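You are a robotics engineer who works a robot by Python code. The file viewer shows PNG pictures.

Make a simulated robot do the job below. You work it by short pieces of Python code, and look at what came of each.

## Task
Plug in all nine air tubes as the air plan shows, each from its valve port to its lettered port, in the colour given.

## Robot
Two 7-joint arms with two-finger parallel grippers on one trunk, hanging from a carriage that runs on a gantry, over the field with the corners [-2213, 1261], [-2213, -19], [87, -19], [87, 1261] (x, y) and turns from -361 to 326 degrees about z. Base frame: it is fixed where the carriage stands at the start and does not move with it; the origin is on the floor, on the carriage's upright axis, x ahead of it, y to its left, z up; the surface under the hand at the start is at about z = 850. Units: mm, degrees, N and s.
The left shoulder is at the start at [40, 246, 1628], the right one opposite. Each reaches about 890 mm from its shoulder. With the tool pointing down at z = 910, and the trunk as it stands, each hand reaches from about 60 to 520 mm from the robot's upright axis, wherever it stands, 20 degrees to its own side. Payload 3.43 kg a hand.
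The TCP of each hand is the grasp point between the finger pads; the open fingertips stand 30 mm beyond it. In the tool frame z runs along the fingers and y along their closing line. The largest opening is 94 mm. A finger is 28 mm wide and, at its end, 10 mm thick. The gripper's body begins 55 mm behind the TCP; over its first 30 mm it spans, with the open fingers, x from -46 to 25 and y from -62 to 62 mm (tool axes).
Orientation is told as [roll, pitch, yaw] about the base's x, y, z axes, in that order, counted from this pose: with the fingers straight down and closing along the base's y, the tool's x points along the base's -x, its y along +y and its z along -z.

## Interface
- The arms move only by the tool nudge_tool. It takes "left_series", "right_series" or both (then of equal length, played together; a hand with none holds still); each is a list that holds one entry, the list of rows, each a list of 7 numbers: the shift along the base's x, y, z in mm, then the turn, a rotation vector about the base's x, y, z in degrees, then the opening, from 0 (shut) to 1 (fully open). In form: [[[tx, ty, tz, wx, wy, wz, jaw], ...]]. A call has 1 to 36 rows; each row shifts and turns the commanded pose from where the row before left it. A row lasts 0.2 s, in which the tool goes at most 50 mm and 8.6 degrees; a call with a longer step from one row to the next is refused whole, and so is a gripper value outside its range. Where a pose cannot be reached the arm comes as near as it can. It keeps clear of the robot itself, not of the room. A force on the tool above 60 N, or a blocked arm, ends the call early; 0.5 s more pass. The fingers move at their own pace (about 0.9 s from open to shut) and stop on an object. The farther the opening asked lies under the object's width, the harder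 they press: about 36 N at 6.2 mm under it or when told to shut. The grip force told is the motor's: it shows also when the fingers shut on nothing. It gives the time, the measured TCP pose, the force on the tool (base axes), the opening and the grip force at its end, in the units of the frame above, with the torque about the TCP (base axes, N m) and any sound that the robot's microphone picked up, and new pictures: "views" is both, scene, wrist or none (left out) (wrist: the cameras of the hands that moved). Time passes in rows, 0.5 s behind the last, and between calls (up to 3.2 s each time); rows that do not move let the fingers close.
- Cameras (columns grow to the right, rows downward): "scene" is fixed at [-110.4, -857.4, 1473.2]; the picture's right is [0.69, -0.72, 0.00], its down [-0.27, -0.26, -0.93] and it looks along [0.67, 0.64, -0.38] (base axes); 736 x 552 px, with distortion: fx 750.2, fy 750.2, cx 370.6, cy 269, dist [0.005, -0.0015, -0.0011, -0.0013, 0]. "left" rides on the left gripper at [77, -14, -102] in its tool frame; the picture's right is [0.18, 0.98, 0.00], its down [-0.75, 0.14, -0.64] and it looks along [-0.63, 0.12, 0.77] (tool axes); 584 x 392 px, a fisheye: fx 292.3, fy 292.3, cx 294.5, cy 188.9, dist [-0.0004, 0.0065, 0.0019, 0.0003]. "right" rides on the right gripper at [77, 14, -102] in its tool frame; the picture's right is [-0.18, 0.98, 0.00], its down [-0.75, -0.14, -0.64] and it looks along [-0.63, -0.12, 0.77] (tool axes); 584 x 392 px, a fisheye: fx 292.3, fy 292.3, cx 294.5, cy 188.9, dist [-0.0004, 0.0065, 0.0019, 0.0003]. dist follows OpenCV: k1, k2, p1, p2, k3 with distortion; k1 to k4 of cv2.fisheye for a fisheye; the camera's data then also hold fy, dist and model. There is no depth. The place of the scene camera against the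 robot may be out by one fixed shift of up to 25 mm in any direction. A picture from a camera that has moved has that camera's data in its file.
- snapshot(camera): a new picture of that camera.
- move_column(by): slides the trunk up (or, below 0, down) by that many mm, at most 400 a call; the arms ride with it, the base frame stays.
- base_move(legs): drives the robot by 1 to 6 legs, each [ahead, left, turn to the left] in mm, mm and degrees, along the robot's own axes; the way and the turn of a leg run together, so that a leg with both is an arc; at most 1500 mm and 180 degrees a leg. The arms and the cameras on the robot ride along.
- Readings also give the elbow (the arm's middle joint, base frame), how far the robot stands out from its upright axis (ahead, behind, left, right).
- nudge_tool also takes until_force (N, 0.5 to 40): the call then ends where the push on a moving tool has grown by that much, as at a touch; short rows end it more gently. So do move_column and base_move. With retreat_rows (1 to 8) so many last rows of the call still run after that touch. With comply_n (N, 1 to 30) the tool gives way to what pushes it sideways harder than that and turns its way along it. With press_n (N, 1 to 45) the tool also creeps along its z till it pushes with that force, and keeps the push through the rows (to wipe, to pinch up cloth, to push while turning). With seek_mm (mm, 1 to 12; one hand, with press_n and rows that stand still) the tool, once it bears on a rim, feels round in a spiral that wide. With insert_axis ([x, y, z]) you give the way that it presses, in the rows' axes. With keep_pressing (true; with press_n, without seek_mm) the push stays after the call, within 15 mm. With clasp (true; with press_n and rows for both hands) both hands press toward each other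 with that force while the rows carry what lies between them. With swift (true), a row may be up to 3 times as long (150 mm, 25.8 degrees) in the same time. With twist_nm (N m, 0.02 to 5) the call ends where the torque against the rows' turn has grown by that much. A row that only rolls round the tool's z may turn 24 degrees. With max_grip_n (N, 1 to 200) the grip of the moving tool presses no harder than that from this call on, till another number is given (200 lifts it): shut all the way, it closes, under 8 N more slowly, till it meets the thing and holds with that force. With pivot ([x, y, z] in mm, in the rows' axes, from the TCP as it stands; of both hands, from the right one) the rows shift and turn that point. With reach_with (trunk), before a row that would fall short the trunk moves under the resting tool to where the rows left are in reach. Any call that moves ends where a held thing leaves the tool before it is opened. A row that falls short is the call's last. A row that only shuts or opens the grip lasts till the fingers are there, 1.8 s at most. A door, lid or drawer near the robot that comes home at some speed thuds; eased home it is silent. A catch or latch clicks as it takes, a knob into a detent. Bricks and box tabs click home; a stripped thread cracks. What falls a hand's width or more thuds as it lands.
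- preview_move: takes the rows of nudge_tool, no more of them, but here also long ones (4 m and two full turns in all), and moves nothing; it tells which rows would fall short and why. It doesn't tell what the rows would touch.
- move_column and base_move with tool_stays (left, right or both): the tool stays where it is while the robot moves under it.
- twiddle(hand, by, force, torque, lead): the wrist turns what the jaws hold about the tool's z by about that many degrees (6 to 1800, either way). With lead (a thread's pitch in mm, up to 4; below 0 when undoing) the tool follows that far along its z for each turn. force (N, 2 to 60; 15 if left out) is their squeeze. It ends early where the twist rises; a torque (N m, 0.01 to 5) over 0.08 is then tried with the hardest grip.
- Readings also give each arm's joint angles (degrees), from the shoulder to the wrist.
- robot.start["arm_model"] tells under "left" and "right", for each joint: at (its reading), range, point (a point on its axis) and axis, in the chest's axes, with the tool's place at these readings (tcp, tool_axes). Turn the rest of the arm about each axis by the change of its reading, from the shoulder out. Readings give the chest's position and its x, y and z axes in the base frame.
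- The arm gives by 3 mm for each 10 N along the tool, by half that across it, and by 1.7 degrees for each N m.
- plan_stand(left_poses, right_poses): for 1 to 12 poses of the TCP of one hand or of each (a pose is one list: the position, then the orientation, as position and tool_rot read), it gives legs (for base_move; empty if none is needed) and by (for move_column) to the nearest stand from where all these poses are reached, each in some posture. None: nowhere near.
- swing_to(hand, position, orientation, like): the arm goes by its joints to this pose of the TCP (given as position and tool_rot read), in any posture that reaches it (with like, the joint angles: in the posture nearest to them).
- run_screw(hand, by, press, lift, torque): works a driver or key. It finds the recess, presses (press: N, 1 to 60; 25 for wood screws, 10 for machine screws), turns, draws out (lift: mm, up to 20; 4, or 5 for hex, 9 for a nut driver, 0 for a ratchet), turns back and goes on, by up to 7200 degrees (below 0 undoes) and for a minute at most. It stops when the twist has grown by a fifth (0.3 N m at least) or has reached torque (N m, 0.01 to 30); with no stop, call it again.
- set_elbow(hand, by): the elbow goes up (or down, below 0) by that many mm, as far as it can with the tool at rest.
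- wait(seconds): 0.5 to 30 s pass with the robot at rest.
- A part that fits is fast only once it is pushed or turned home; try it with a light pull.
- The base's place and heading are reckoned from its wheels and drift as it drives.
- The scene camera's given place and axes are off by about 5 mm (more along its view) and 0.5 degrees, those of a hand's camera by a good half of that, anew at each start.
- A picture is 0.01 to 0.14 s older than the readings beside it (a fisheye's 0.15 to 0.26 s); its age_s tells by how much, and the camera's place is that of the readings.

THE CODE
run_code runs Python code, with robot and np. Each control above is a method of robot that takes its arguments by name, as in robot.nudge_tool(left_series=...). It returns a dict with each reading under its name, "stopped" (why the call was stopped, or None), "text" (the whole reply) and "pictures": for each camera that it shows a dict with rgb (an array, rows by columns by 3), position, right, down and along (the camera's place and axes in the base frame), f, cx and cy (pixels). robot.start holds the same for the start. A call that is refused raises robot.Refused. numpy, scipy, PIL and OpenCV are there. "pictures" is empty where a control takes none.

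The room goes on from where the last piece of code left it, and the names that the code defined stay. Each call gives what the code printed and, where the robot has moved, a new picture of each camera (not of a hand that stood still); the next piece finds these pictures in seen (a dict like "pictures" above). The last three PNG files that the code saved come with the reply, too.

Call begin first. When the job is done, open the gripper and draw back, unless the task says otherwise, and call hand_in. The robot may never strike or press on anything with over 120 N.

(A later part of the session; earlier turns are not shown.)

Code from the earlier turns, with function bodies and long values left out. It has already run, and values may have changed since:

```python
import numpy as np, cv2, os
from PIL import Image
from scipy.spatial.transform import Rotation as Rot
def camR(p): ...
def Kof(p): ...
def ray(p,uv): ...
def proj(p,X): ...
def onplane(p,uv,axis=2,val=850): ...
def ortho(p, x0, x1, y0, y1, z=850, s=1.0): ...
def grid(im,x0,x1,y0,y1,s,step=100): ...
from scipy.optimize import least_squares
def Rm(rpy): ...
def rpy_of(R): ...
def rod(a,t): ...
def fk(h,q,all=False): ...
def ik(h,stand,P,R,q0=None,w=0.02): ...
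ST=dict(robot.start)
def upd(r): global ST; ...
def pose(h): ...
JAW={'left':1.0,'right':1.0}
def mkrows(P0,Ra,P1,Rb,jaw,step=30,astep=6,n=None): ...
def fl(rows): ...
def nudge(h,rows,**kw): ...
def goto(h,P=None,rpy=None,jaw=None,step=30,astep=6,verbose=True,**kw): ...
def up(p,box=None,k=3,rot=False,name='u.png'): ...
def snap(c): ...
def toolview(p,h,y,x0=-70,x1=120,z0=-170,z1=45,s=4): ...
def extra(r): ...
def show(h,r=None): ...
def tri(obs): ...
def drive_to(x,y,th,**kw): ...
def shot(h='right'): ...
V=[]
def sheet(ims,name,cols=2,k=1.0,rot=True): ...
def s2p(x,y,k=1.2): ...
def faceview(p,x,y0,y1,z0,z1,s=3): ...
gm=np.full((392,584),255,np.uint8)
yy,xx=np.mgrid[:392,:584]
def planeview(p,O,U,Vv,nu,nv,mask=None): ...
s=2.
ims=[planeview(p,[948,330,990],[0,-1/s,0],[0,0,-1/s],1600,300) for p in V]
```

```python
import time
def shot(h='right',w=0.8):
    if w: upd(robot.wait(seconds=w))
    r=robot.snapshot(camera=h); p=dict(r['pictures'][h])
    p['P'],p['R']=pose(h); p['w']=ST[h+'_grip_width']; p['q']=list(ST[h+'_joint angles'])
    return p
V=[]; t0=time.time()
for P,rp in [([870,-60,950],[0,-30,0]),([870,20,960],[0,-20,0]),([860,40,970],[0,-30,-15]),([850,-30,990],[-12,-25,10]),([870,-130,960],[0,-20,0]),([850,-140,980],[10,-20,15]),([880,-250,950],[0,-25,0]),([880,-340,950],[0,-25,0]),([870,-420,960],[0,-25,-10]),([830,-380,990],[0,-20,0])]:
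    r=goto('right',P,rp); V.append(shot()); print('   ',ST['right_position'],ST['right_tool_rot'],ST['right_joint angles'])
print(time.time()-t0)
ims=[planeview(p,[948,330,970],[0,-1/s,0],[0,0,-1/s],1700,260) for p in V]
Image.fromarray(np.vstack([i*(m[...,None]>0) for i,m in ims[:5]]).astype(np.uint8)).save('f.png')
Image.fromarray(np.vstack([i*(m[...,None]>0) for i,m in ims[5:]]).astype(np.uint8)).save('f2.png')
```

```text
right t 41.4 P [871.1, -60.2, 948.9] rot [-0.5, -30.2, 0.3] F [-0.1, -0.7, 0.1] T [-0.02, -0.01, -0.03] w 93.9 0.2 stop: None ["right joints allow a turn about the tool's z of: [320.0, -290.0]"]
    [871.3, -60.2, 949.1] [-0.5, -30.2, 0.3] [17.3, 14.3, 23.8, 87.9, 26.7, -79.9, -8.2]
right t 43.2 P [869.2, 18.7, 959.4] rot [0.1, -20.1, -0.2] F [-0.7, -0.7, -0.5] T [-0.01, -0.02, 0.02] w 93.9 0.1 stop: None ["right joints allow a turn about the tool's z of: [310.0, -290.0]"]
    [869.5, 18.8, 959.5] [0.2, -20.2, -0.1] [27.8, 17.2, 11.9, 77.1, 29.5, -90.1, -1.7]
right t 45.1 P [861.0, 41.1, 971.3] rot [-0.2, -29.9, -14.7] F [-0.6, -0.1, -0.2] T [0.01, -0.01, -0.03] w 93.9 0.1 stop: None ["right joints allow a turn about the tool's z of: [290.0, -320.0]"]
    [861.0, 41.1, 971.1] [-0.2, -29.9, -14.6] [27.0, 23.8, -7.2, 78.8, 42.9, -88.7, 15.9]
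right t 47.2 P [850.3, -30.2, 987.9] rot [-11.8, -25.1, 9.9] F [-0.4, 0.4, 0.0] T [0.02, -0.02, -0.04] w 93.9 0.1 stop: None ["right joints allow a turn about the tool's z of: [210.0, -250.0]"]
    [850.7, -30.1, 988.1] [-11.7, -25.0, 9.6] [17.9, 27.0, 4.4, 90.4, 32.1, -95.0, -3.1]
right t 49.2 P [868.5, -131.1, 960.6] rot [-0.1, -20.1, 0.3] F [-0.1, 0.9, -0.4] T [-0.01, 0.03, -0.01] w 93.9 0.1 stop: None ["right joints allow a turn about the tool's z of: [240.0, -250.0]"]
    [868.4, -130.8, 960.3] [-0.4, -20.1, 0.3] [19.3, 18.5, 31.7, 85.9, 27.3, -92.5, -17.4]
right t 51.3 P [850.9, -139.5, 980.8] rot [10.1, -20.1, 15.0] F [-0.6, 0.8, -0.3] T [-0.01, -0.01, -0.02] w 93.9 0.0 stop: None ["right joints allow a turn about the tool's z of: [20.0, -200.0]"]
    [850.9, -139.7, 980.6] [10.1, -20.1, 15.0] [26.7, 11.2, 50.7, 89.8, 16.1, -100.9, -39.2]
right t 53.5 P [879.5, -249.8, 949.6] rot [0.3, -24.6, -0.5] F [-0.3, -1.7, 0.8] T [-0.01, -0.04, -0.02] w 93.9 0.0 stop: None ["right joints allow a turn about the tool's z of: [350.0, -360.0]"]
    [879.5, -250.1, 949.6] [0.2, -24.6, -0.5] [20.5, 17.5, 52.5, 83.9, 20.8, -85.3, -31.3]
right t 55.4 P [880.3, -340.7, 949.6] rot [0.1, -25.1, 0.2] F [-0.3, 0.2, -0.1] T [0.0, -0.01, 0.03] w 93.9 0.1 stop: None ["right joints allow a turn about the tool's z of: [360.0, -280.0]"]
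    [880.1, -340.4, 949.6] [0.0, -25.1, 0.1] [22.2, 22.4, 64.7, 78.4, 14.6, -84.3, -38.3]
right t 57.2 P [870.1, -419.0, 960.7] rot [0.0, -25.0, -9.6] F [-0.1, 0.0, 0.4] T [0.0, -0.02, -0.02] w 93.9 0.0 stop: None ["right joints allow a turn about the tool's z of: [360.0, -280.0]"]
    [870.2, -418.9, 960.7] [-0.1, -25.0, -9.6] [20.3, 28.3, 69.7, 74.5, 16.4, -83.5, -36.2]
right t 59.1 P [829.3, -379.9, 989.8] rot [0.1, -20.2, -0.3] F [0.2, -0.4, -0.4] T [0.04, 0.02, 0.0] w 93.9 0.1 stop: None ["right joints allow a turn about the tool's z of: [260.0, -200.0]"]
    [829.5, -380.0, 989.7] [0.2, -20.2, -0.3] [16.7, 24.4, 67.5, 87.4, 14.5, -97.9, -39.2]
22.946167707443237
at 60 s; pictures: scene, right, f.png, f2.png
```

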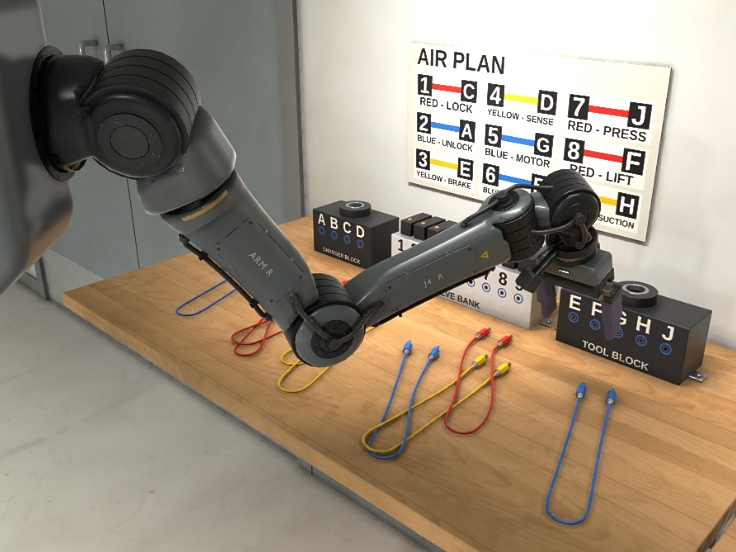

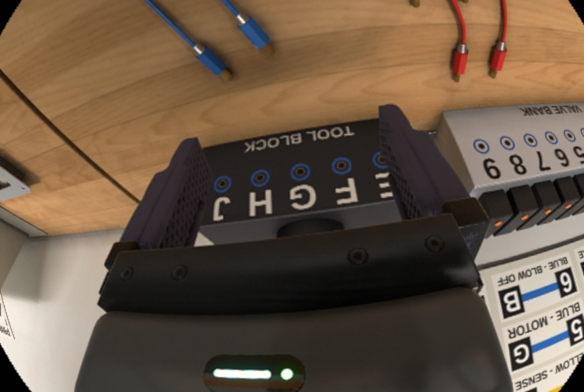

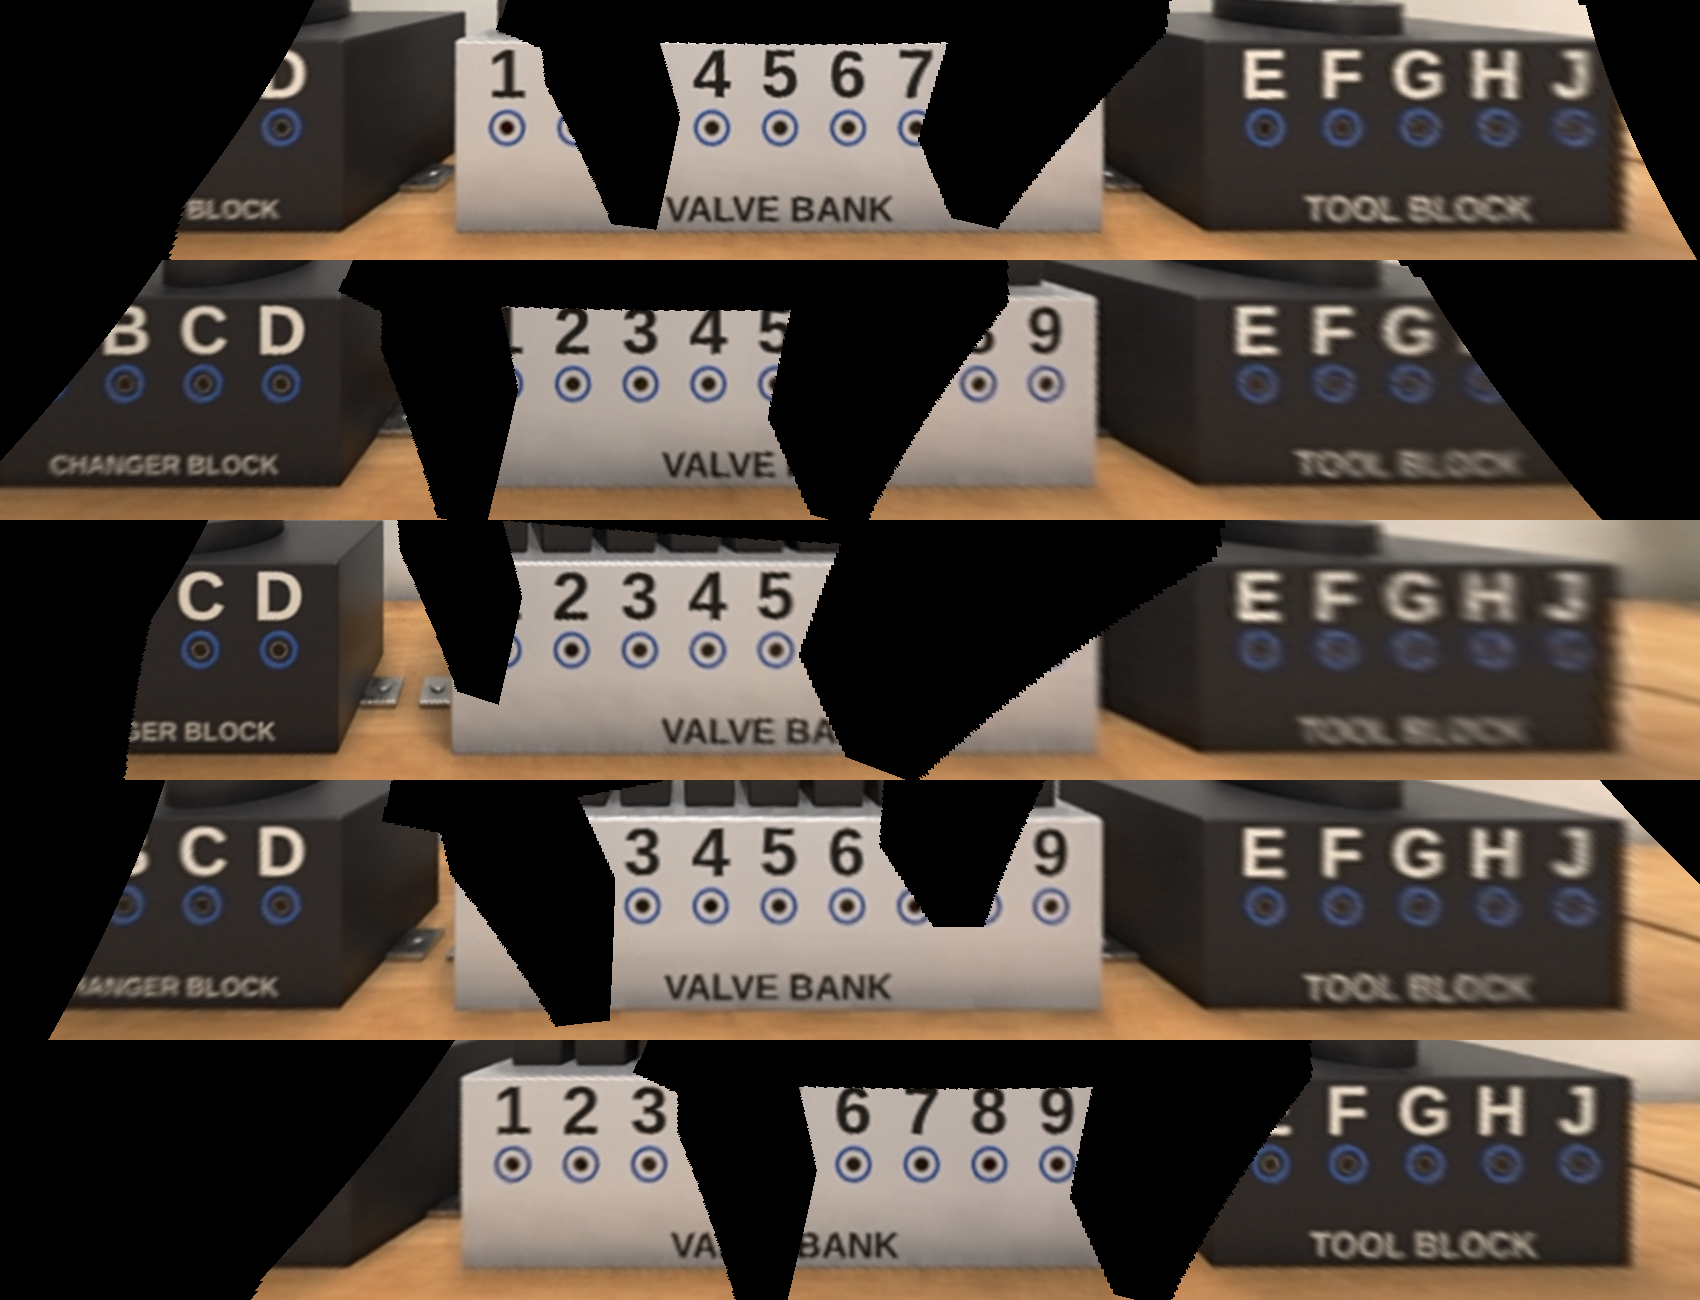

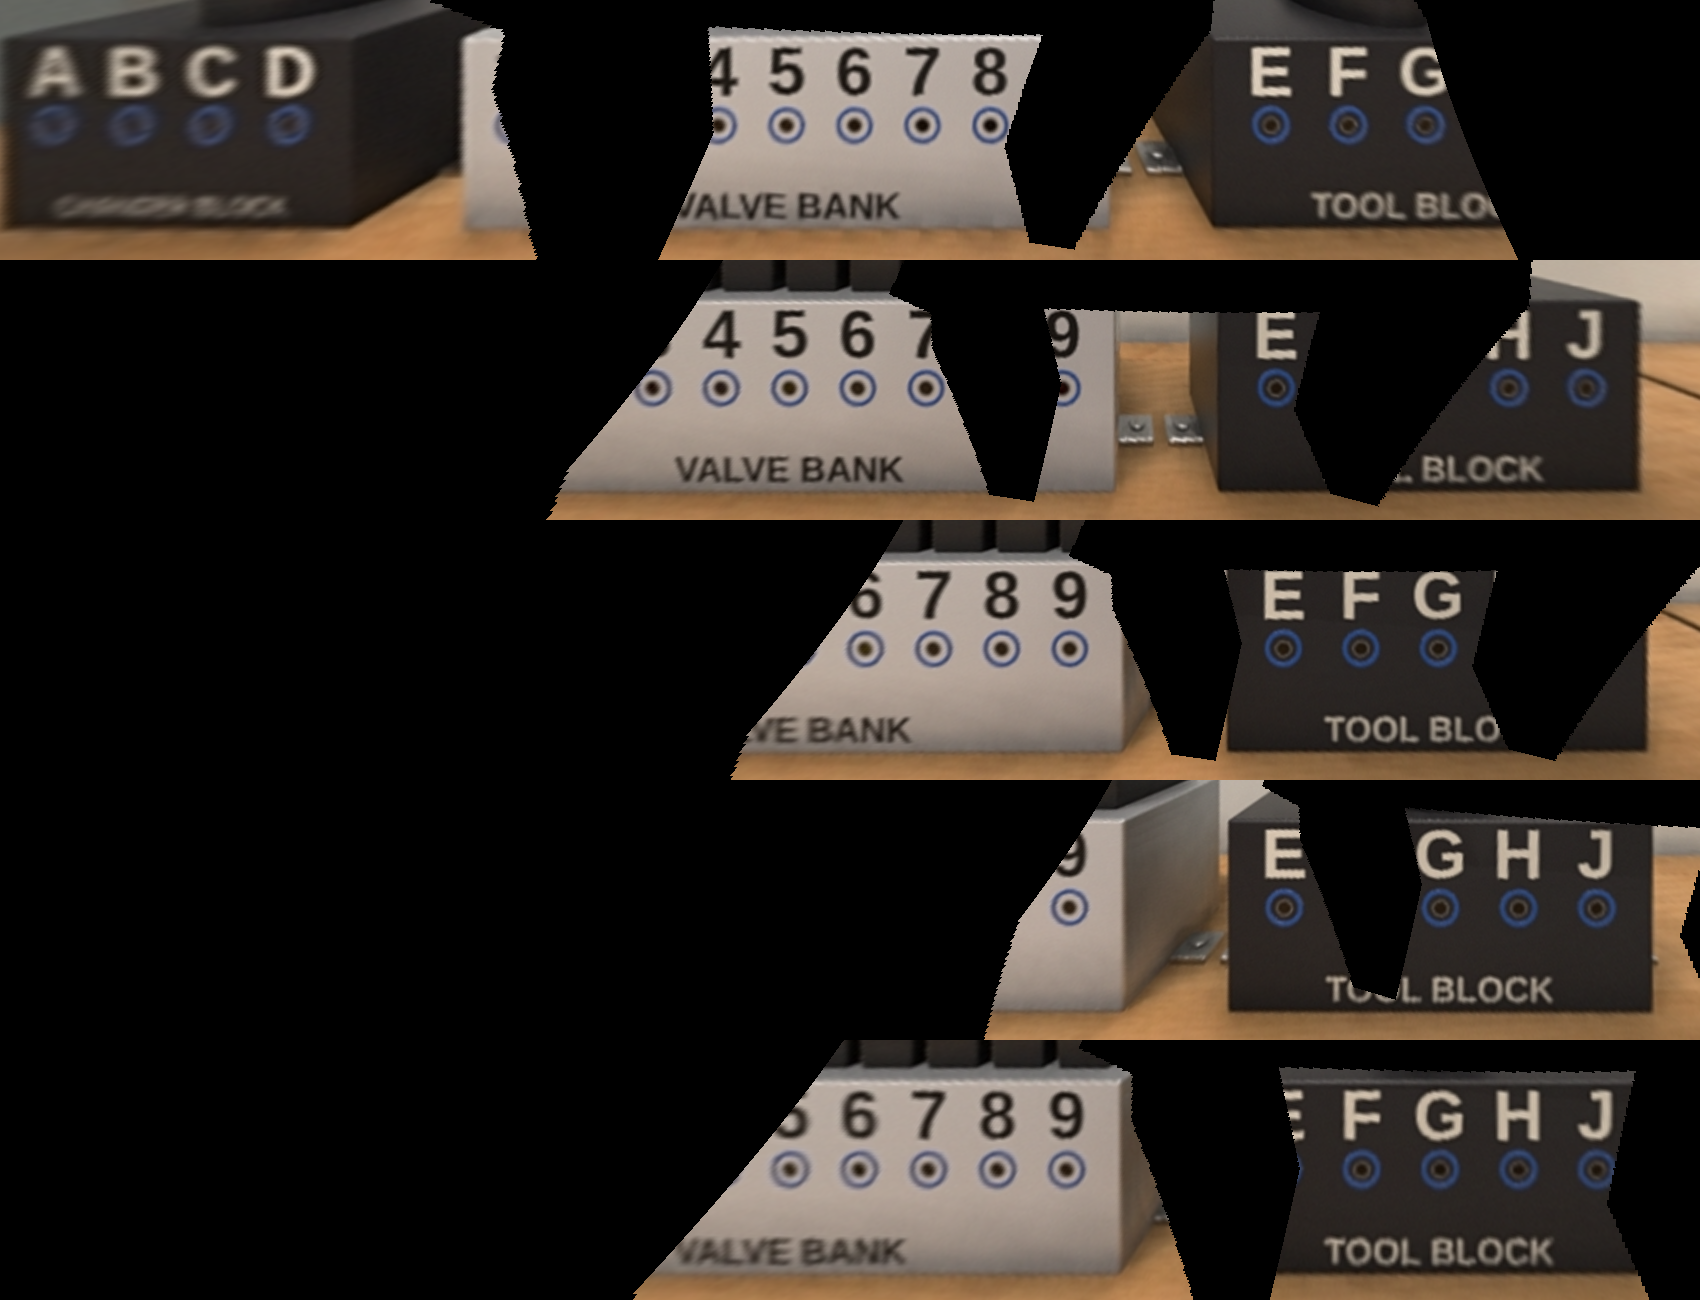

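```python
names=list('ABCD123456789EFGHJ')
def model_ports(x,z,yD,y1,yE,pv,pb,yaw=0):
    d={}
    for i,n in enumerate('DCBA'): d[n]=yD+pb*i
    for i,n in enumerate('123456789'): d[n]=y1-pv*i
    for i,n in enumerate('EFGHJ'): d[n]=yE-pb*i
    return {n:np.array([x-yaw*(y+60),y,z]) for n,y in d.items()}
PORT=model_ports(955,904,192,77,-310,35,40)
def ringfit(p,X,mask=None,s=4,rng=6,rad=8.2,dbg=False):
    n=int(2*(rad+3+rng)*s)+1; c=(n-1)/2
    im,m=planeview(p,np.array(X)+[0,c/s,c/s],[0,-1/s,0],[0,0,-1/s],n,n,mask)
    f=im.astype(np.float32); b=(f[...,2]-f[...,0])/(f[...,2]+f[...,0]+40)
    k=int((rad+3)*s); Y,Xx=np.mgrid[-k:k+1,-k:k+1]; rr=np.hypot(Xx,Y)/s
    T=np.exp(-((rr-rad)/1.2)**2/2).astype(np.float32); W=((rr<rad+3)&(rr>rad-3.5)).astype(np.float32)
    M=(m>0).astype(np.float32)
    cc=lambda a,t: cv2.matchTemplate(a.astype(np.float32),t.astype(np.float32),cv2.TM_CCORR)
    N=cc(M,W)+1e-6; Sb=cc(b*M,W); St=cc(M,T*W); Sbb=cc(b*b*M,W); Stt=cc(M,T*T*W); Sbt=cc(b*M,T*W)
    ncc=(Sbt-Sb*St/N)/np.sqrt(np.maximum((Sbb-Sb**2/N)*(Stt-St**2/N),1e-6))
    vis=N/W.sum(); ncc[vis<0.35]=-1
    i,j=np.unravel_index(np.argmax(ncc),ncc.shape)
    if i in(0,ncc.shape[0]-1) or j in(0,ncc.shape[1]-1): return None,0,0
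    di=0.5*(ncc[i-1,j]-ncc[i+1,j])/(ncc[i-1,j]-2*ncc[i,j]+ncc[i+1,j]-1e-9); dj=0.5*(ncc[i,j-1]-ncc[i,j+1])/(ncc[i,j-1]-2*ncc[i,j]+ncc[i,j+1]-1e-9)
    Xf=np.array(X)+[0,(c-(j+dj+k))/s,(c-(i+di+k))/s]
    return Xf,float(ncc[i,j]),float(vis[i,j])
OBS=[]
for vi,p in enumerate(V):
    o=[]
    for n in names:
        Xf,sc,vis=ringfit(p,PORT[n])
        if Xf is not None and sc>0.6 and vis>0.9:
            OBS.append((vi,n,proj(p,Xf)[0])); o.append(f"{n}:{Xf[1]-PORT[n][1]:.1f},{Xf[2]-PORT[n][2]:.1f}({sc:.2f})")
    print(vi,' '.join(o))
for p in V[:3]: print((p['position']-p['P'])@p['R'],np.round(camR(p)@p['R'],4).tolist())
```

```text
0 D:5.4,-0.5(0.82) 1:4.0,-0.8(0.97) 4:2.9,-0.8(0.97) 5:2.6,-0.8(0.98) 6:2.4,-0.9(0.98) E:-1.2,-0.6(0.79) F:-1.0,-0.6(0.69)
1 B:4.1,0.1(0.81) C:3.6,0.0(0.85) D:3.3,0.1(0.88) 2:2.1,-0.1(0.98) 3:1.9,-0.1(0.98) 4:1.8,-0.1(0.98) 8:1.7,-0.1(0.92) 9:1.8,0.0(0.87)
2 C:3.0,-2.5(0.89) D:2.5,-2.6(0.91) 2:1.0,-2.7(0.98) 3:0.7,-2.7(0.98) 4:0.4,-2.7(0.97) 5:0.2,-2.7(0.96)
3 C:4.4,-0.3(0.80) D:4.2,-0.5(0.84) 3:2.7,-1.0(0.98) 4:2.4,-1.0(0.98) 5:2.2,-1.0(0.98) 6:2.1,-1.1(0.98) 9:1.8,-1.1(0.94) E:-0.9,-1.0(0.70) F:-0.8,-1.0(0.61)
4 1:3.9,-0.2(0.93) 2:3.5,-0.2(0.95) 3:3.2,-0.2(0.96) 6:2.2,-0.3(0.98) 7:1.9,-0.3(0.98) 8:1.7,-0.3(0.98) 9:1.5,-0.3(0.98) E:-1.9,-0.1(0.88) F:-1.7,-0.1(0.79) G:-1.8,-0.0(0.75) H:-1.7,0.1(0.67)
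5 5:3.6,-1.2(0.97) 6:3.5,-1.2(0.98) 7:3.3,-1.2(0.98) 8:3.2,-1.2(0.98) E:0.1,-1.0(0.89) F:0.2,-1.0(0.86) G:0.4,-0.9(0.84)
6 4:5.4,-1.6(0.91) 5:4.9,-1.7(0.95) 6:4.5,-1.7(0.96) 7:4.1,-1.7(0.97) E:-0.7,-1.7(0.93) H:-1.3,-1.6(0.86) J:-1.4,-1.6(0.83)
7 6:4.1,-2.0(0.87) 7:3.7,-2.0(0.91) 8:3.3,-2.0(0.95) 9:3.0,-1.9(0.97) E:-0.9,-1.9(0.94) F:-1.2,-1.9(0.94) G:-1.4,-1.8(0.94)
8 9:5.1,-1.5(0.93) E:0.8,-1.8(0.92) G:-0.2,-1.9(0.93) H:-0.8,-2.1(0.93) J:-1.2,-2.2(0.92)
9 8:5.4,-3.0(0.92) 9:4.9,-3.1(0.96) F:-0.1,-3.1(0.90) G:-0.6,-3.1(0.90) H:-1.0,-3.2(0.90) J:-1.4,-3.2(0.90)
[  78.4662031    15.43453759 -101.92340271] [[-0.184, 0.9829, 0.0002], [-0.7537, -0.141, -0.6419], [-0.6309, -0.1182, 0.7668]]
[  76.64271155   15.36877768 -101.88123202] [[-0.1826, 0.9832, -0.0002], [-0.7535, -0.1401, -0.6423], [-0.6316, -0.1172, 0.7664]]
[  77.84526857   14.40437881 -100.41453098] [[-0.1834, 0.983, 0.0018], [-0.7557, -0.1398, -0.6397], [-0.6287, -0.1186, 0.7686]]
at 60 s; pictures: none, as the robot has not moved
```

```python
CT0=np.array([77,14,-102.]); CR0=Rot.from_matrix(np.mean([camR(p)@p['R'] for p in V],0)).as_matrix()
print(np.mean([(p['position']-p['P'])@p['R'] for p in V],0),np.std([(p['position']-p['P'])@p['R'] for p in V],0))
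def withcam(p,pos,Rc):
    q=dict(p); q['position']=np.array(pos); q['right'],q['down'],q['along']=Rc; return q
def camfix(p,e,mode):
    if mode=='cam': pos,Rc=p['position'],camR(p)
    else: pos,Rc=p['P']+p['R']@CT0,CR0@p['R'].T
    return withcam(p,pos+Rc.T@e[:3],Rot.from_rotvec(np.radians(e[3:6])).as_matrix()@Rc)
for mode in('cam','tool'):
    def f(a):
        PP=model_ports(*a[:8]); e=a[8:14]; cams=[camfix(p,e,mode) for p in V]
        return np.r_[np.concatenate([proj(cams[vi],PP[n])[0]-uv for vi,n,uv in OBS]),e[:3]/3*1,e[3:]/0.3*1]
    sol=least_squares(f,np.r_[955,904,192,77,-310,35,40,0,np.zeros(6)])
    print(mode,np.round(sol.x,3),np.sqrt(np.mean(sol.fun[:-6]**2)))
    res=sol.fun[:-6].reshape(-1,2)
    print([np.round(res[[o[0]==i for o in OBS]].mean(0),1).tolist() for i in range(len(V))])
```

```text
[  78.23345455   15.56892671 -101.78448822] [0.81998203 0.51679586 0.75473142]
cam [ 9.52691e+02  9.02252e+02  1.96936e+02  8.21530e+01 -3.07678e+02
  3.50260e+01  3.98670e+01 -4.00000e-03  3.50300e+00 -2.91100e+00
 -6.19000e-01  1.89000e-01  2.57000e-01 -1.27000e-01] 0.6224348670545262
[[-0.7, 0.0], [-0.2, -0.9], [1.0, 1.1], [-0.1, 0.3], [0.1, -1.0], [-0.4, 0.0], [-0.6, 0.3], [0.9, 0.3], [-0.3, -0.2], [0.3, 0.8]]
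tool [ 9.53716e+02  9.05268e+02  1.96303e+02  8.06950e+01 -3.09376e+02
  3.50220e+01  4.00310e+01 -1.00000e-03  3.43800e+00  2.05000e-01
 -1.83300e+00 -1.00000e-03  1.95000e-01 -2.90000e-02] 0.45063050616950834
[[-0.7, -0.4], [0.4, 0.2], [-0.3, -0.2], [-0.0, -0.0], [0.4, 0.5], [-0.1, -0.8], [-0.1, 0.6], [0.2, -0.1], [0.1, -0.1], [-0.4, -0.2]]
at 60 s; pictures: none, as the robot has not moved
```

```python
PORT=model_ports(*sol.x[:8]); ECAM=sol.x[8:14].copy()
T=[]
for P,rp in [([800,-420,930],[0,-12,0]),([740,-230,960],[0,-5,0]),([660,-260,960],[0,0,0]),([700,0,960],[0,0,0]),([700,130,960],[0,0,0]),([800,60,960],[0,-5,0])]:
    r=goto('right',P,rp); T.append(shot()); print('   ',ST['right_joint angles'],ST['right_elbow'])
sheet(T,'v.png',2,1.3)
```

```text
right t 61.0 P [801.3, -418.9, 930.2] rot [-0.3, -12.0, 0.2] F [-0.7, -0.1, 0.1] T [0.03, 0.02, -0.02] w 93.9 0.0 stop: None ["right joints allow a turn about the tool's z of: [270.0, -210.0]"]
    [12.6, 25.9, 71.7, 78.9, 12.5, -96.8, -41.4] [462.0, -231.5, 1040.6]
right t 63.5 P [768.3, -322.1, 947.1] rot [-0.1, -8.1, 0.0] F [0.6, -0.7, 0.2] T [0.01, 0.03, 0.01] w 93.9 0.1 stop: None ["right hand out of reach, approached as far as the arm can: row 4 (row 4: the arm would meet the robot's body; short by 10.0 mm and 0.0 degrees)", "right joints allow a turn about the tool's z of: [0.0, -190.0]"]
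    [4.1, 22.6, 51.7, 92.6, 38.7, -108.9, -45.0] [421.8, -239.6, 1021.6]
right t 64.5 P [768.2, -322.0, 946.9] rot [0.0, -8.1, 0.1] F [0.6, 0.3, 0.0] T [0.0, -0.01, 0.0] w 93.9 0.1 stop: None ["right hand out of reach, approached as far as the arm can: row 1 (row 1: the arm would meet the robot's body; short by 25.0 mm and 2.0 degrees)", "right joints allow a turn about the tool's z of: [0.0, -190.0]"]
    [4.1, 22.6, 51.7, 92.6, 38.7, -108.9, -45.0] [421.8, -239.6, 1021.6]
right t 65.6 P [768.2, -322.0, 946.8] rot [0.0, -8.1, 0.1] F [0.3, 0.4, 0.6] T [0.01, -0.02, 0.01] w 93.9 0.1 stop: None ["right hand out of reach, approached as far as the arm can: row 1 (row 1: the arm would meet the robot's body; short by 30.0 mm and 1.0 degrees)", "right joints allow a turn about the tool's z of: [0.0, -190.0]"]
    [4.1, 22.6, 51.7, 92.6, 38.7, -108.9, -45.0] [421.8, -239.6, 1021.6]
right t 66.8 P [769.6, -320.3, 947.1] rot [0.0, -8.1, 0.1] F [-0.1, 0.4, 0.7] T [-0.01, -0.02, 0.05] w 93.9 0.0 stop: None ["right hand out of reach, approached as far as the arm can: row 1 (row 1: the arm would meet the robot's body; short by 27.0 mm and 0.0 degrees)", "right joints allow a turn about the tool's z of: [0.0, -190.0]"]
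    [4.1, 22.5, 51.5, 92.7, 38.7, -108.9, -44.9] [421.5, -237.4, 1021.2]
right t 67.9 P [769.5, -320.4, 947.0] rot [0.0, -8.1, 0.1] F [0.6, -0.4, 0.3] T [-0.03, -0.01, -0.04] w 93.9 0.1 stop: None ["right hand out of reach, approached as far as the arm can: row 1 (row 1: the arm would meet the robot's body; short by 30.0 mm and 0.0 degrees)", "right joints allow a turn about the tool's z of: [0.0, -190.0]"]
    [4.1, 22.5, 51.5, 92.7, 38.7, -108.9, -44.9] [421.5, -237.4, 1021.2]
at 69 s; pictures: scene, right, v.png
```

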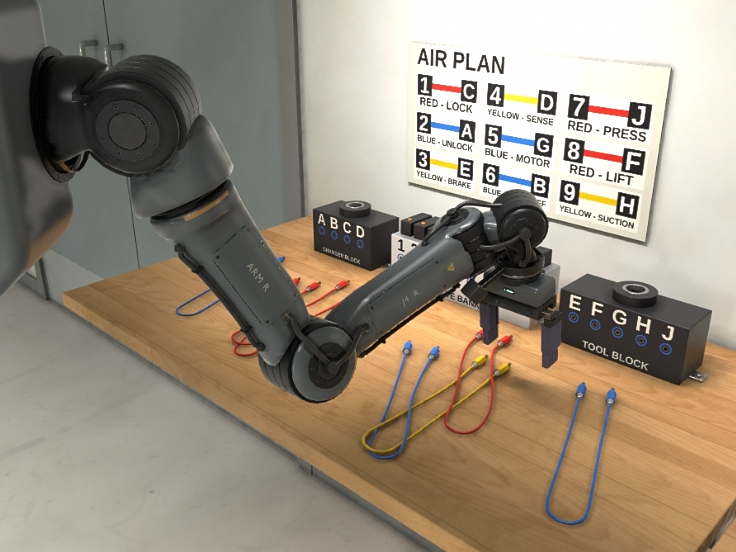

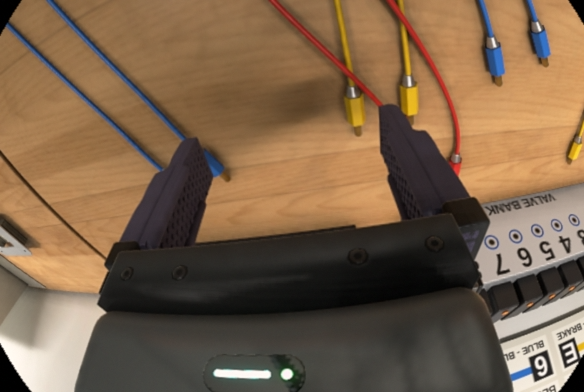

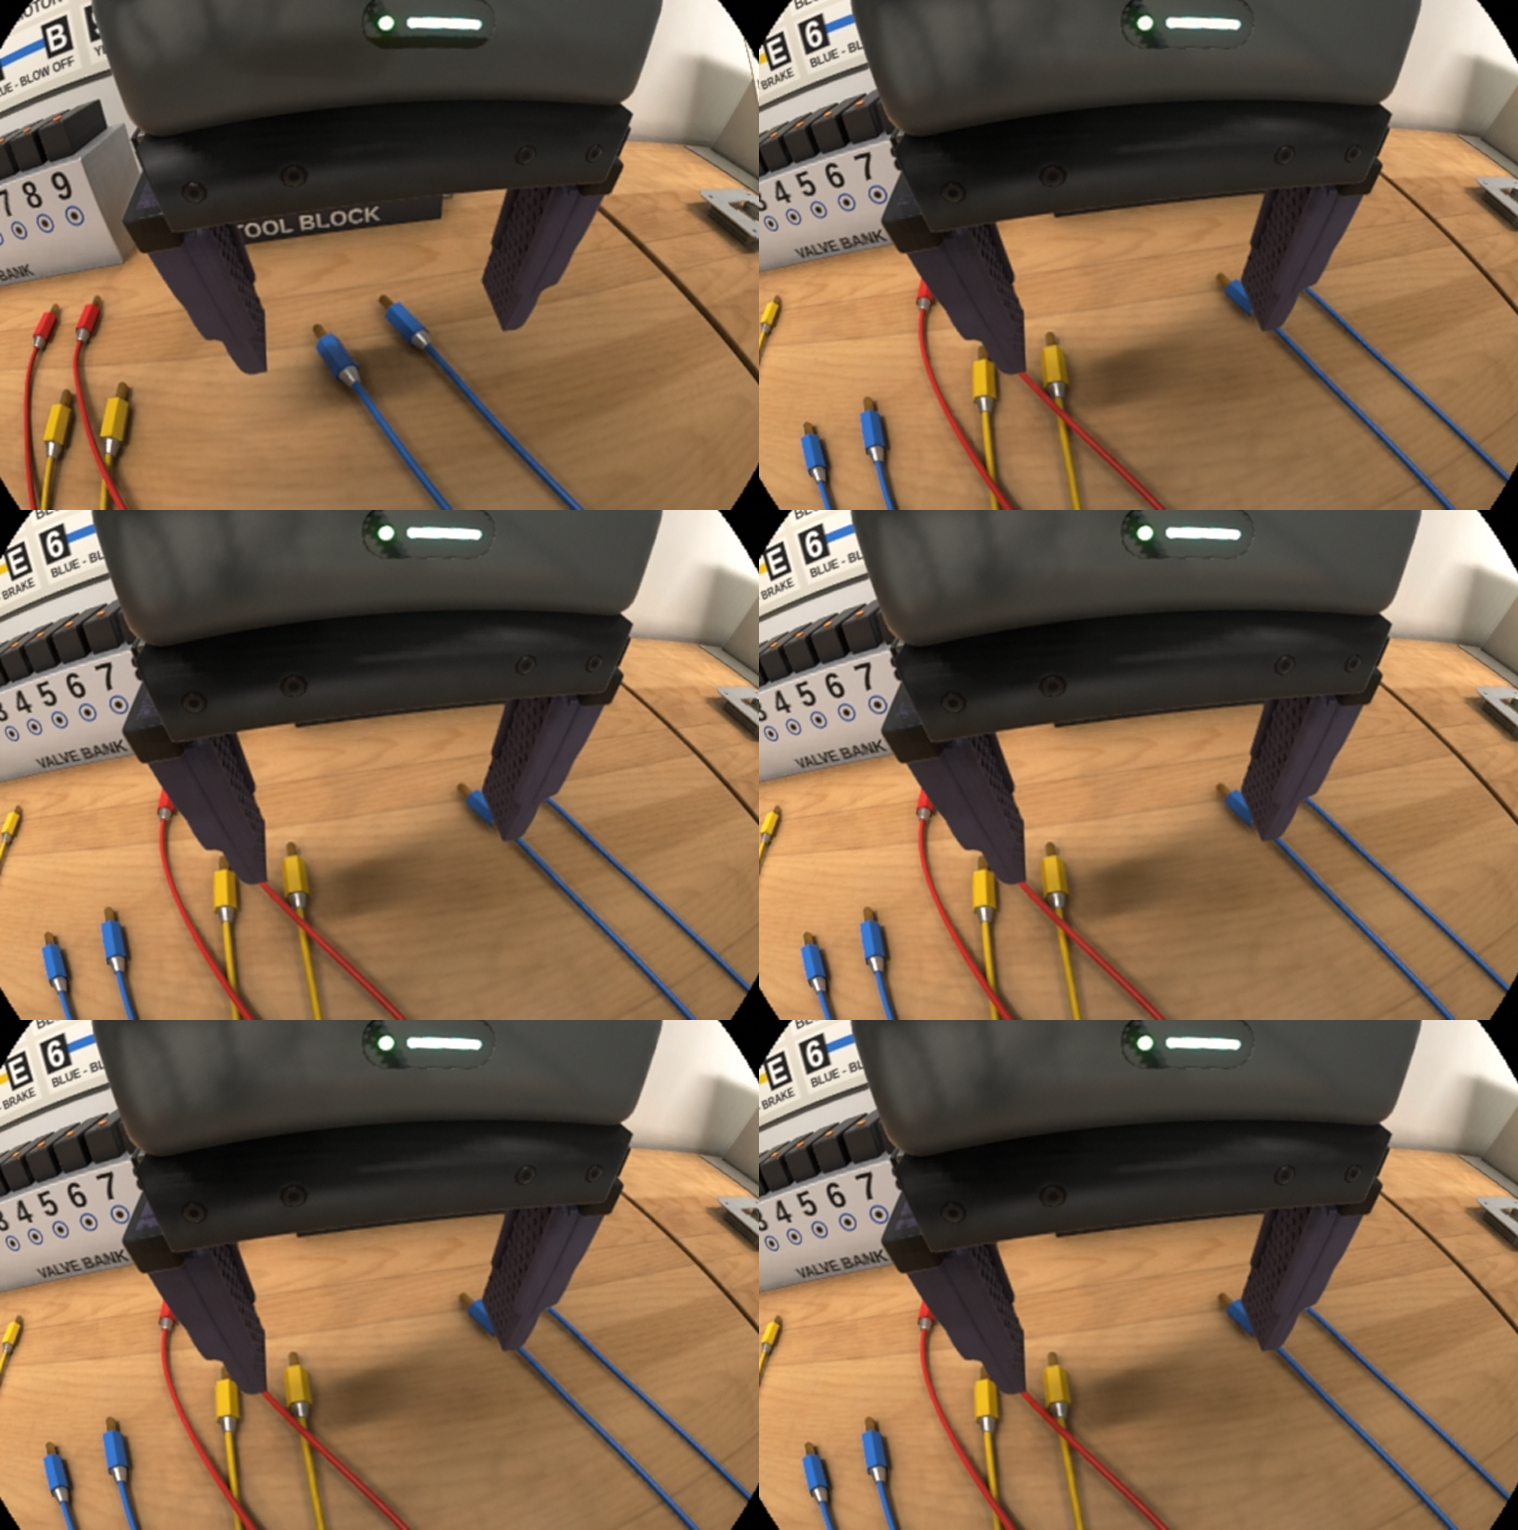

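```python
def cam(p): return camfix(p,ECAM,'tool')
class Short(Exception): pass
def goto(h,P=None,rpy=None,jaw=None,step=30,astep=6,verbose=True,strict=True,**kw):
    P0,Ra=pose(h)
    Rb=Ra if rpy is None else (np.array(rpy) if np.ndim(rpy)==2 else Rm(rpy))
    rows=mkrows(P0,Ra,P0 if P is None else P,Rb,JAW[h] if jaw is None else jaw,step,astep)
    for i in range(0,len(rows),36):
        r=nudge(h,rows[i:i+36],**kw)
        if r['stopped'] or 'out of reach' in r['text']:
            show(h)
            if strict and not('until_force' in kw): raise Short('move ended early')
            return r
    if verbose: show(h)
    return r
def extra(r):
    return [l for l in r['text'].split('\n') if not any(l.startswith(k) for k in ('time_s','left_','right_','trunk travel','robot x','stands out','chest ')) and 'joints allow' not in l]
r=upd(robot.set_elbow(hand='right',by=150)); print(r['text'])
c0=cam(T[0]); c1=cam(T[1])
ZT=852.
a=grid(ortho(c0,780,900,-480,-370,ZT+7,7),780,900,-480,-370,7,10)
b=grid(ortho(c1,750,870,-310,-200,ZT+7,7),750,870,-310,-200,7,10)
Image.fromarray(np.hstack([b,a])).save('o.png')
```

```text
time_s: 69.4
left_position: [281.3, 578.0, 1069.5]
left_tool_rot: [0.0, -40.1, 45.5]
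left_contact_force: [-0.5, -1.1, -0.8]
left_wrist_torque: [0.02, 0.02, -0.02]
left_grip_width: 94.1
left_finger_force: 0.1
left_joint angles: [20.0, 10.6, -14.3, 113.9, 67.6, -94.9, -50.1]
left_elbow: [0.2, 327.0, 1020.2]
right_position: [769.7, -320.5, 947.3]
right_tool_rot: [0.0, -8.2, 0.1]
right_contact_force: [-0.1, -0.6, 0.3]
right_wrist_torque: [0.03, 0.01, -0.04]
right_grip_width: 93.9
right_finger_force: 0.1
right_joint angles: [2.2, 25.7, 47.1, 90.8, 51.7, -110.7, -53.0]
right_elbow: [428.0, -255.1, 1030.2]
right hand out of reach, approached as far as the arm can: row 1
trunk travel left (down, up): [-476.0, 305.0]
robot x, y, heading: [82.9, -13.8, 44.8]
stands out: [591.0, 94.0, 365.0, 756.0]
chest position: [82.5, -14.8, 1323.3]
chest axes: [[0.7063, 0.7079, 0.0], [-0.7079, 0.7063, -0.0001], [-0.0001, 0.0001, 1.0]]
at 69 s; pictures: scene, o.png
```

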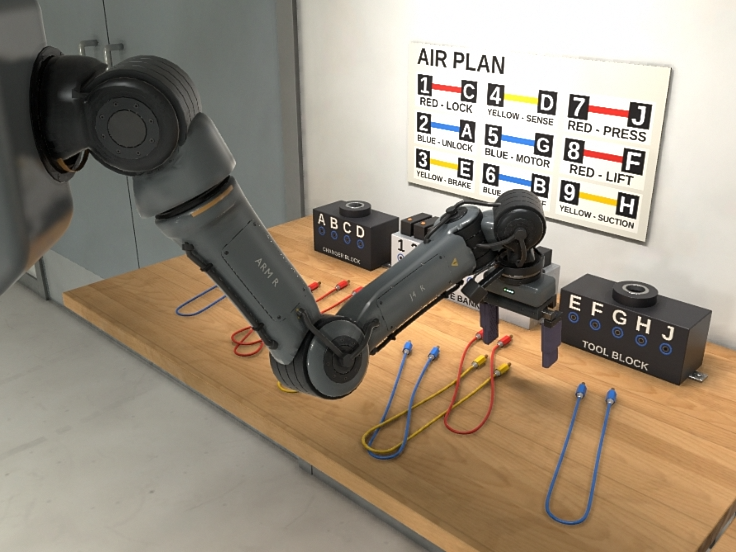

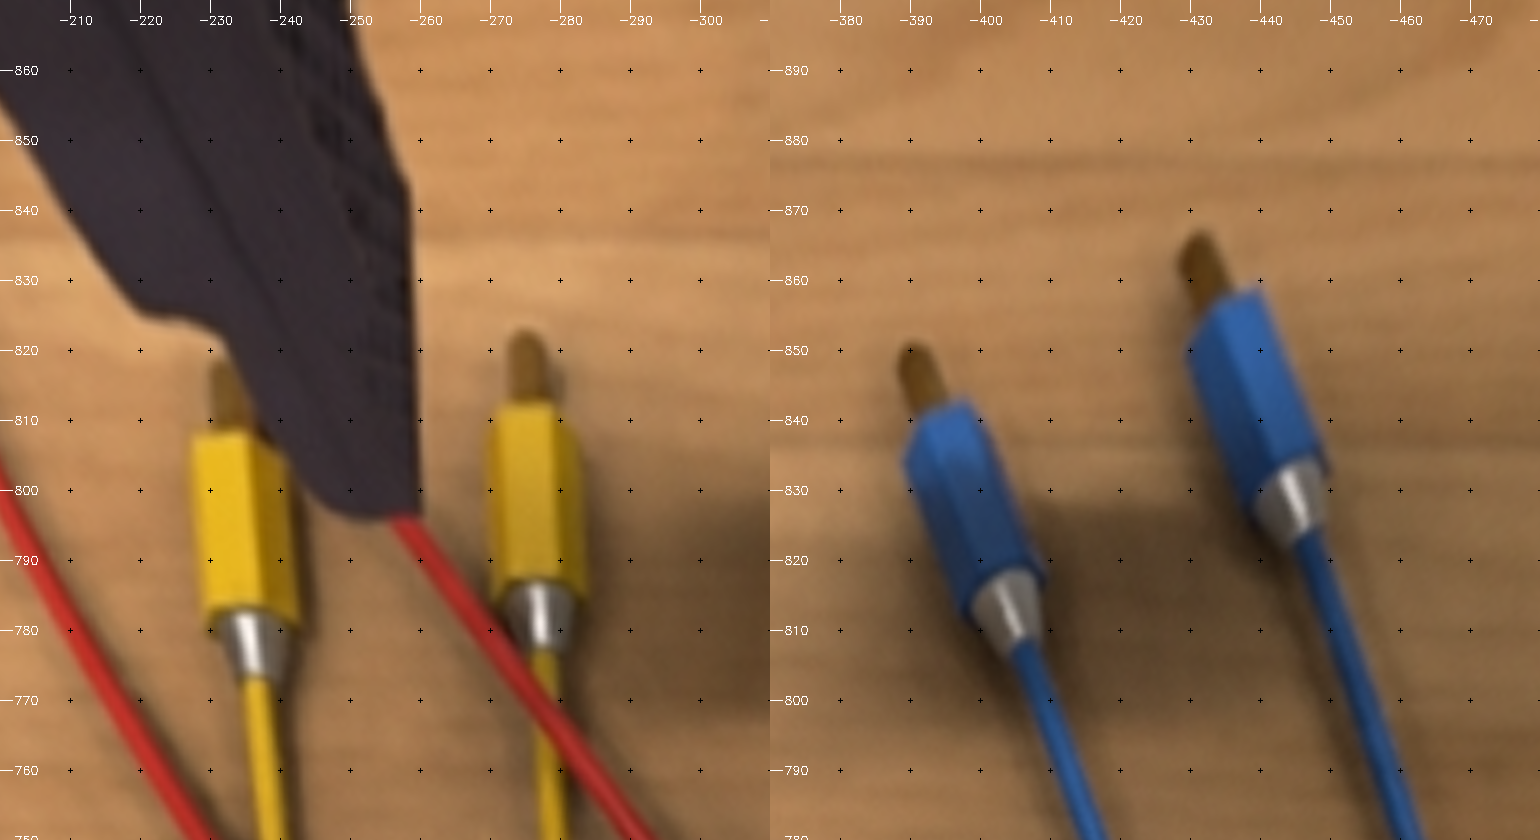

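```python
def toolcam(p):
    q=dict(p); q['P']=np.zeros(3); q['R']=np.eye(3); return camfix(q,ECAM,'tool')
tc=toolcam(T[0]); print(tc['position'],camR(tc))
im=cv2.resize(T[0]['rgb'],None,fx=4,fy=4,interpolation=cv2.INTER_CUBIC)
im=np.clip((im/255.)**0.6*255,0,255).astype(np.uint8)
for sy in(-47,47):
    pts=proj(tc,[[14,sy,-20],[14,sy,30],[-14,sy,30],[-14,sy,-20]])
    cv2.polylines(im,[((pts+0.5)*4-0.5).round().astype(np.int32)],False,(0,255,0),1)
Image.fromarray(im[320:1000,560:1900]).save('g.png')
cv=cam(V[4]); 
Image.fromarray(np.vstack([faceview(cam(V[4]),954,-20,140,840,1010,4),faceview(cam(V[3]),954,-20,140,840,1010,4)])).save('f.png')
```

```text
[  77.37174408   17.56663172 -103.53600693] [[-0.18580622  0.98258326  0.00248518]
 [-0.75373005 -0.14090663 -0.64190057]
 [-0.63037058 -0.12114227  0.76678386]]
at 69 s; pictures: g.png, f.png
```

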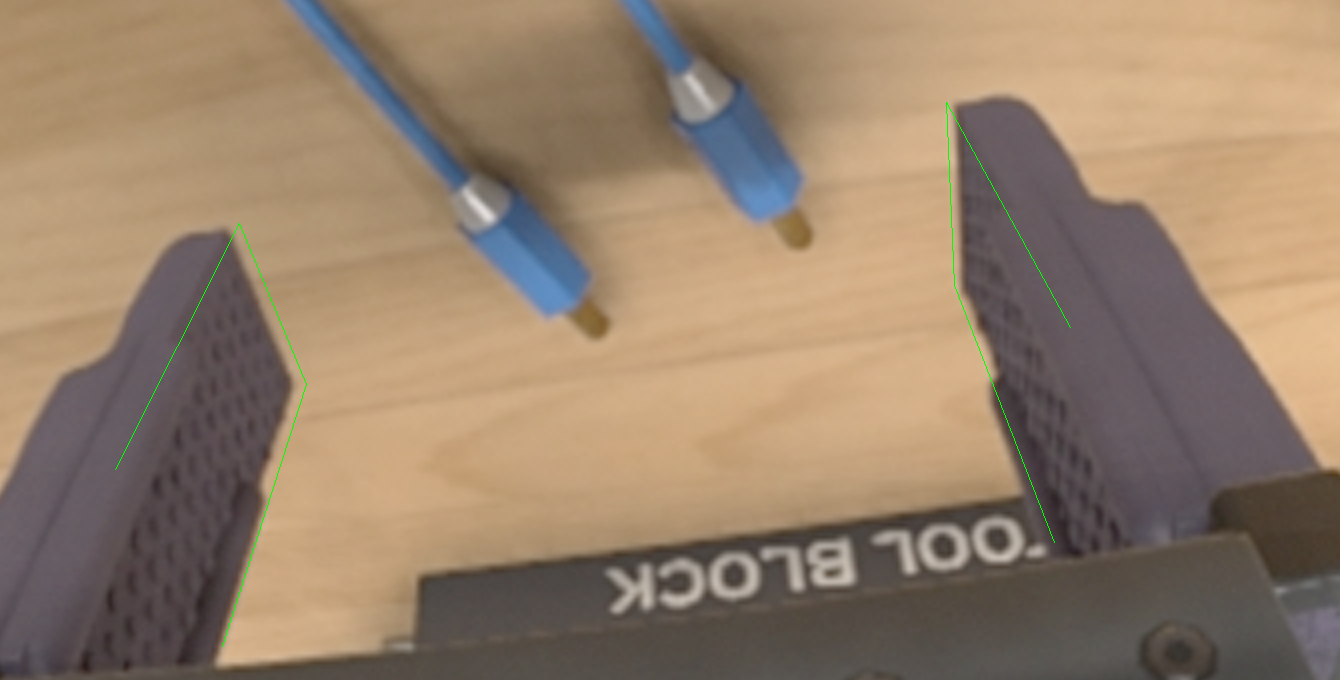

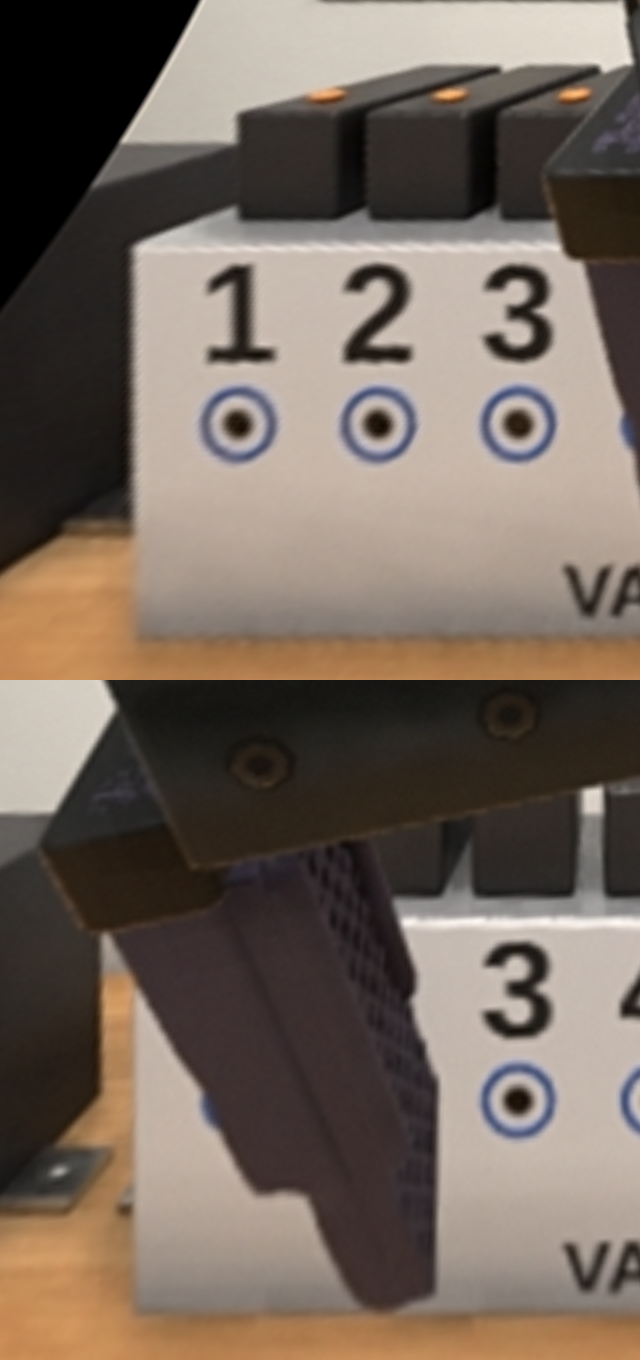

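```python
from scipy.optimize import minimize
LB,RH,LS,RS,LC=26.,6.93,14.,2.8,8.
def plug_pts(F,a,roll=0.,up=(0,0,1)):
    a=np.array(a,float); a/=np.linalg.norm(a); u=np.cross(up,a); u/=np.linalg.norm(u); v=np.cross(a,u)
    an=np.radians(np.arange(6)*60+roll); ring=np.outer(np.cos(an),u)+np.outer(np.sin(an),v)
    an=np.radians(np.arange(12)*30); cir=np.outer(np.cos(an),u)+np.outer(np.sin(an),v)
    F=np.array(F,float)
    body=np.r_[F+RH*ring,F-LB*a+RH*ring]
    stem=np.r_[F+RS*cir,F+(LS-1.5)*a+RS*cir,F+LS*a+1.5*cir]
    cone=np.r_[F-LB*a+5.2*cir,F-(LB+LC)*a+2.6*cir]
    return body,stem,cone
def colscore(im,col):
    hsv=cv2.cvtColor(im,cv2.COLOR_RGB2HSV).astype(np.float32); h=hsv[...,0]*2; s=hsv[...,1]/255; v=hsv[...,2]/255
    f=im.astype(np.float32); r,g,b=f[...,0],f[...,1],f[...,2]; t=r+g+b+10
    if col=='blue': return np.clip(((b-r)/t+0.02)/0.16,0,1)
    if col=='red': return np.clip(((r-g)/t-0.2)/0.2,0,1)
    if col=='yellow': return np.clip(((g-b)/t-0.17)/0.12,0,1)
def adir(yaw,pit=0): 
    y,p=np.radians(yaw),np.radians(pit); return np.array([np.cos(y)*np.cos(p),np.sin(y)*np.cos(p),np.sin(p)])
def hullpx(c,pts,o,k):
    uv=(proj(c,pts)-o+0.5)*k-0.5
    return cv2.convexHull((uv*16).round().astype(np.int32))
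def drawplug(c,im,o,k,F,a,roll=0,up=(0,0,1)):
    for pts,cl in zip(plug_pts(F,a,roll,up),((0,255,0),(255,255,255),(255,0,255))):
        cv2.polylines(im,[hullpx(c,pts,o,k)],True,cl,1,cv2.LINE_AA,4)
def crop(c,X,half,k):
    u=proj(c,X)[0]; o=np.round(u).astype(int)-half
    big=cv2.copyMakeBorder(c['rgb'],300,300,300,300,cv2.BORDER_CONSTANT,value=0)
    im=big[o[1]+300:o[1]+300+2*half,o[0]+300:o[0]+300+2*half]
    return cv2.resize(im,None,fx=k,fy=k,interpolation=cv2.INTER_CUBIC),o
def fitplug(c,col,F0,yaw0,z=None,name='pf.png',half=70,k=5):
    z=ZT+6 if z is None else z
    F0=np.array([F0[0],F0[1],z]); im,o=crop(c,F0-12*adir(yaw0),half,k); sc=colscore(im,col)-0.5
    def cost(x):
        b,s,cn=plug_pts([x[0],x[1],z],adir(x[2]))
        m=np.zeros(sc.shape,np.uint8); cv2.fillConvexPoly(m,hullpx(c,b,o,k),255,cv2.LINE_AA,4)
        cv2.fillConvexPoly(m,hullpx(c,cn,o,k),0,cv2.LINE_AA,4)
        m2=np.zeros(sc.shape,np.uint8); cv2.fillConvexPoly(m2,hullpx(c,cn,o,k),255,cv2.LINE_AA,4)
        return -(sc*m).sum()/255+0.5*((sc+0.5)*m2).sum()/255
    x0=np.r_[F0[:2],yaw0]
    for d in(4,1.5):
        r=minimize(cost,x0,method='Nelder-Mead',options=dict(initial_simplex=np.r_[[x0],x0+np.diag([d,d,2*d])],xatol=0.03,fatol=0.5)); x0=r.x
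    drawplug(c,im,o,k,[x0[0],x0[1],z],adir(x0[2]))
    if name: Image.fromarray(np.ascontiguousarray(im[::-1,::-1])).save(name)
    return np.array([x0[0],x0[1],z]),x0[2]
TILT=10.
def Rtool(yaw,tilt=TILT,roll=0):
    return rod([0,0,1],np.radians(yaw))@rod([1,0,0],np.radians(roll))@Rm([0,-tilt,0])
def gahead(t): return 14*np.cos(np.radians(t))+30*np.sin(np.radians(t))+2.5
def tipdrop(t): return 14*np.sin(np.radians(t))+30*np.cos(np.radians(t))
F,yw=fitplug(cam(T[0]),'blue',[853.6,-435.7],21); print(F,yw)
P=F-gahead(TILT)*adir(yw); P[2]=ZT+tipdrop(TILT)+25
goto('right',[820,-420,950],Rtool(5,15),jaw=0.45)
goto('right',P,Rtool(yw),jaw=0.45); p=shot(); print(ST['right_joint angles'])
F,yw=fitplug(cam(p),'blue',F,yw,name='pf2.png'); print(F,yw)
```

```text
[ 854.12503266 -435.27295771  858.        ] 20.15483491880033
right t 70.7 P [819.5, -419.7, 949.4] rot [0.3, -14.8, 4.9] F [0.1, 1.2, -0.6] T [-0.03, -0.03, -0.01] w 42.5 0.0 stop: None []
right t 71.8 P [832.7, -444.7, 908.8] rot [0.1, -10.2, 20.4] F [-0.9, -0.8, 0.1] T [0.0, 0.03, -0.02] w 42.5 0.1 stop: None []
[19.6, 36.1, 70.1, 57.7, 28.9, -91.0, -78.4]
[ 854.95076392 -438.33566187  858.        ] 20.12741676639459
at 73 s; pictures: scene, right, pf.png, pf2.png
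```

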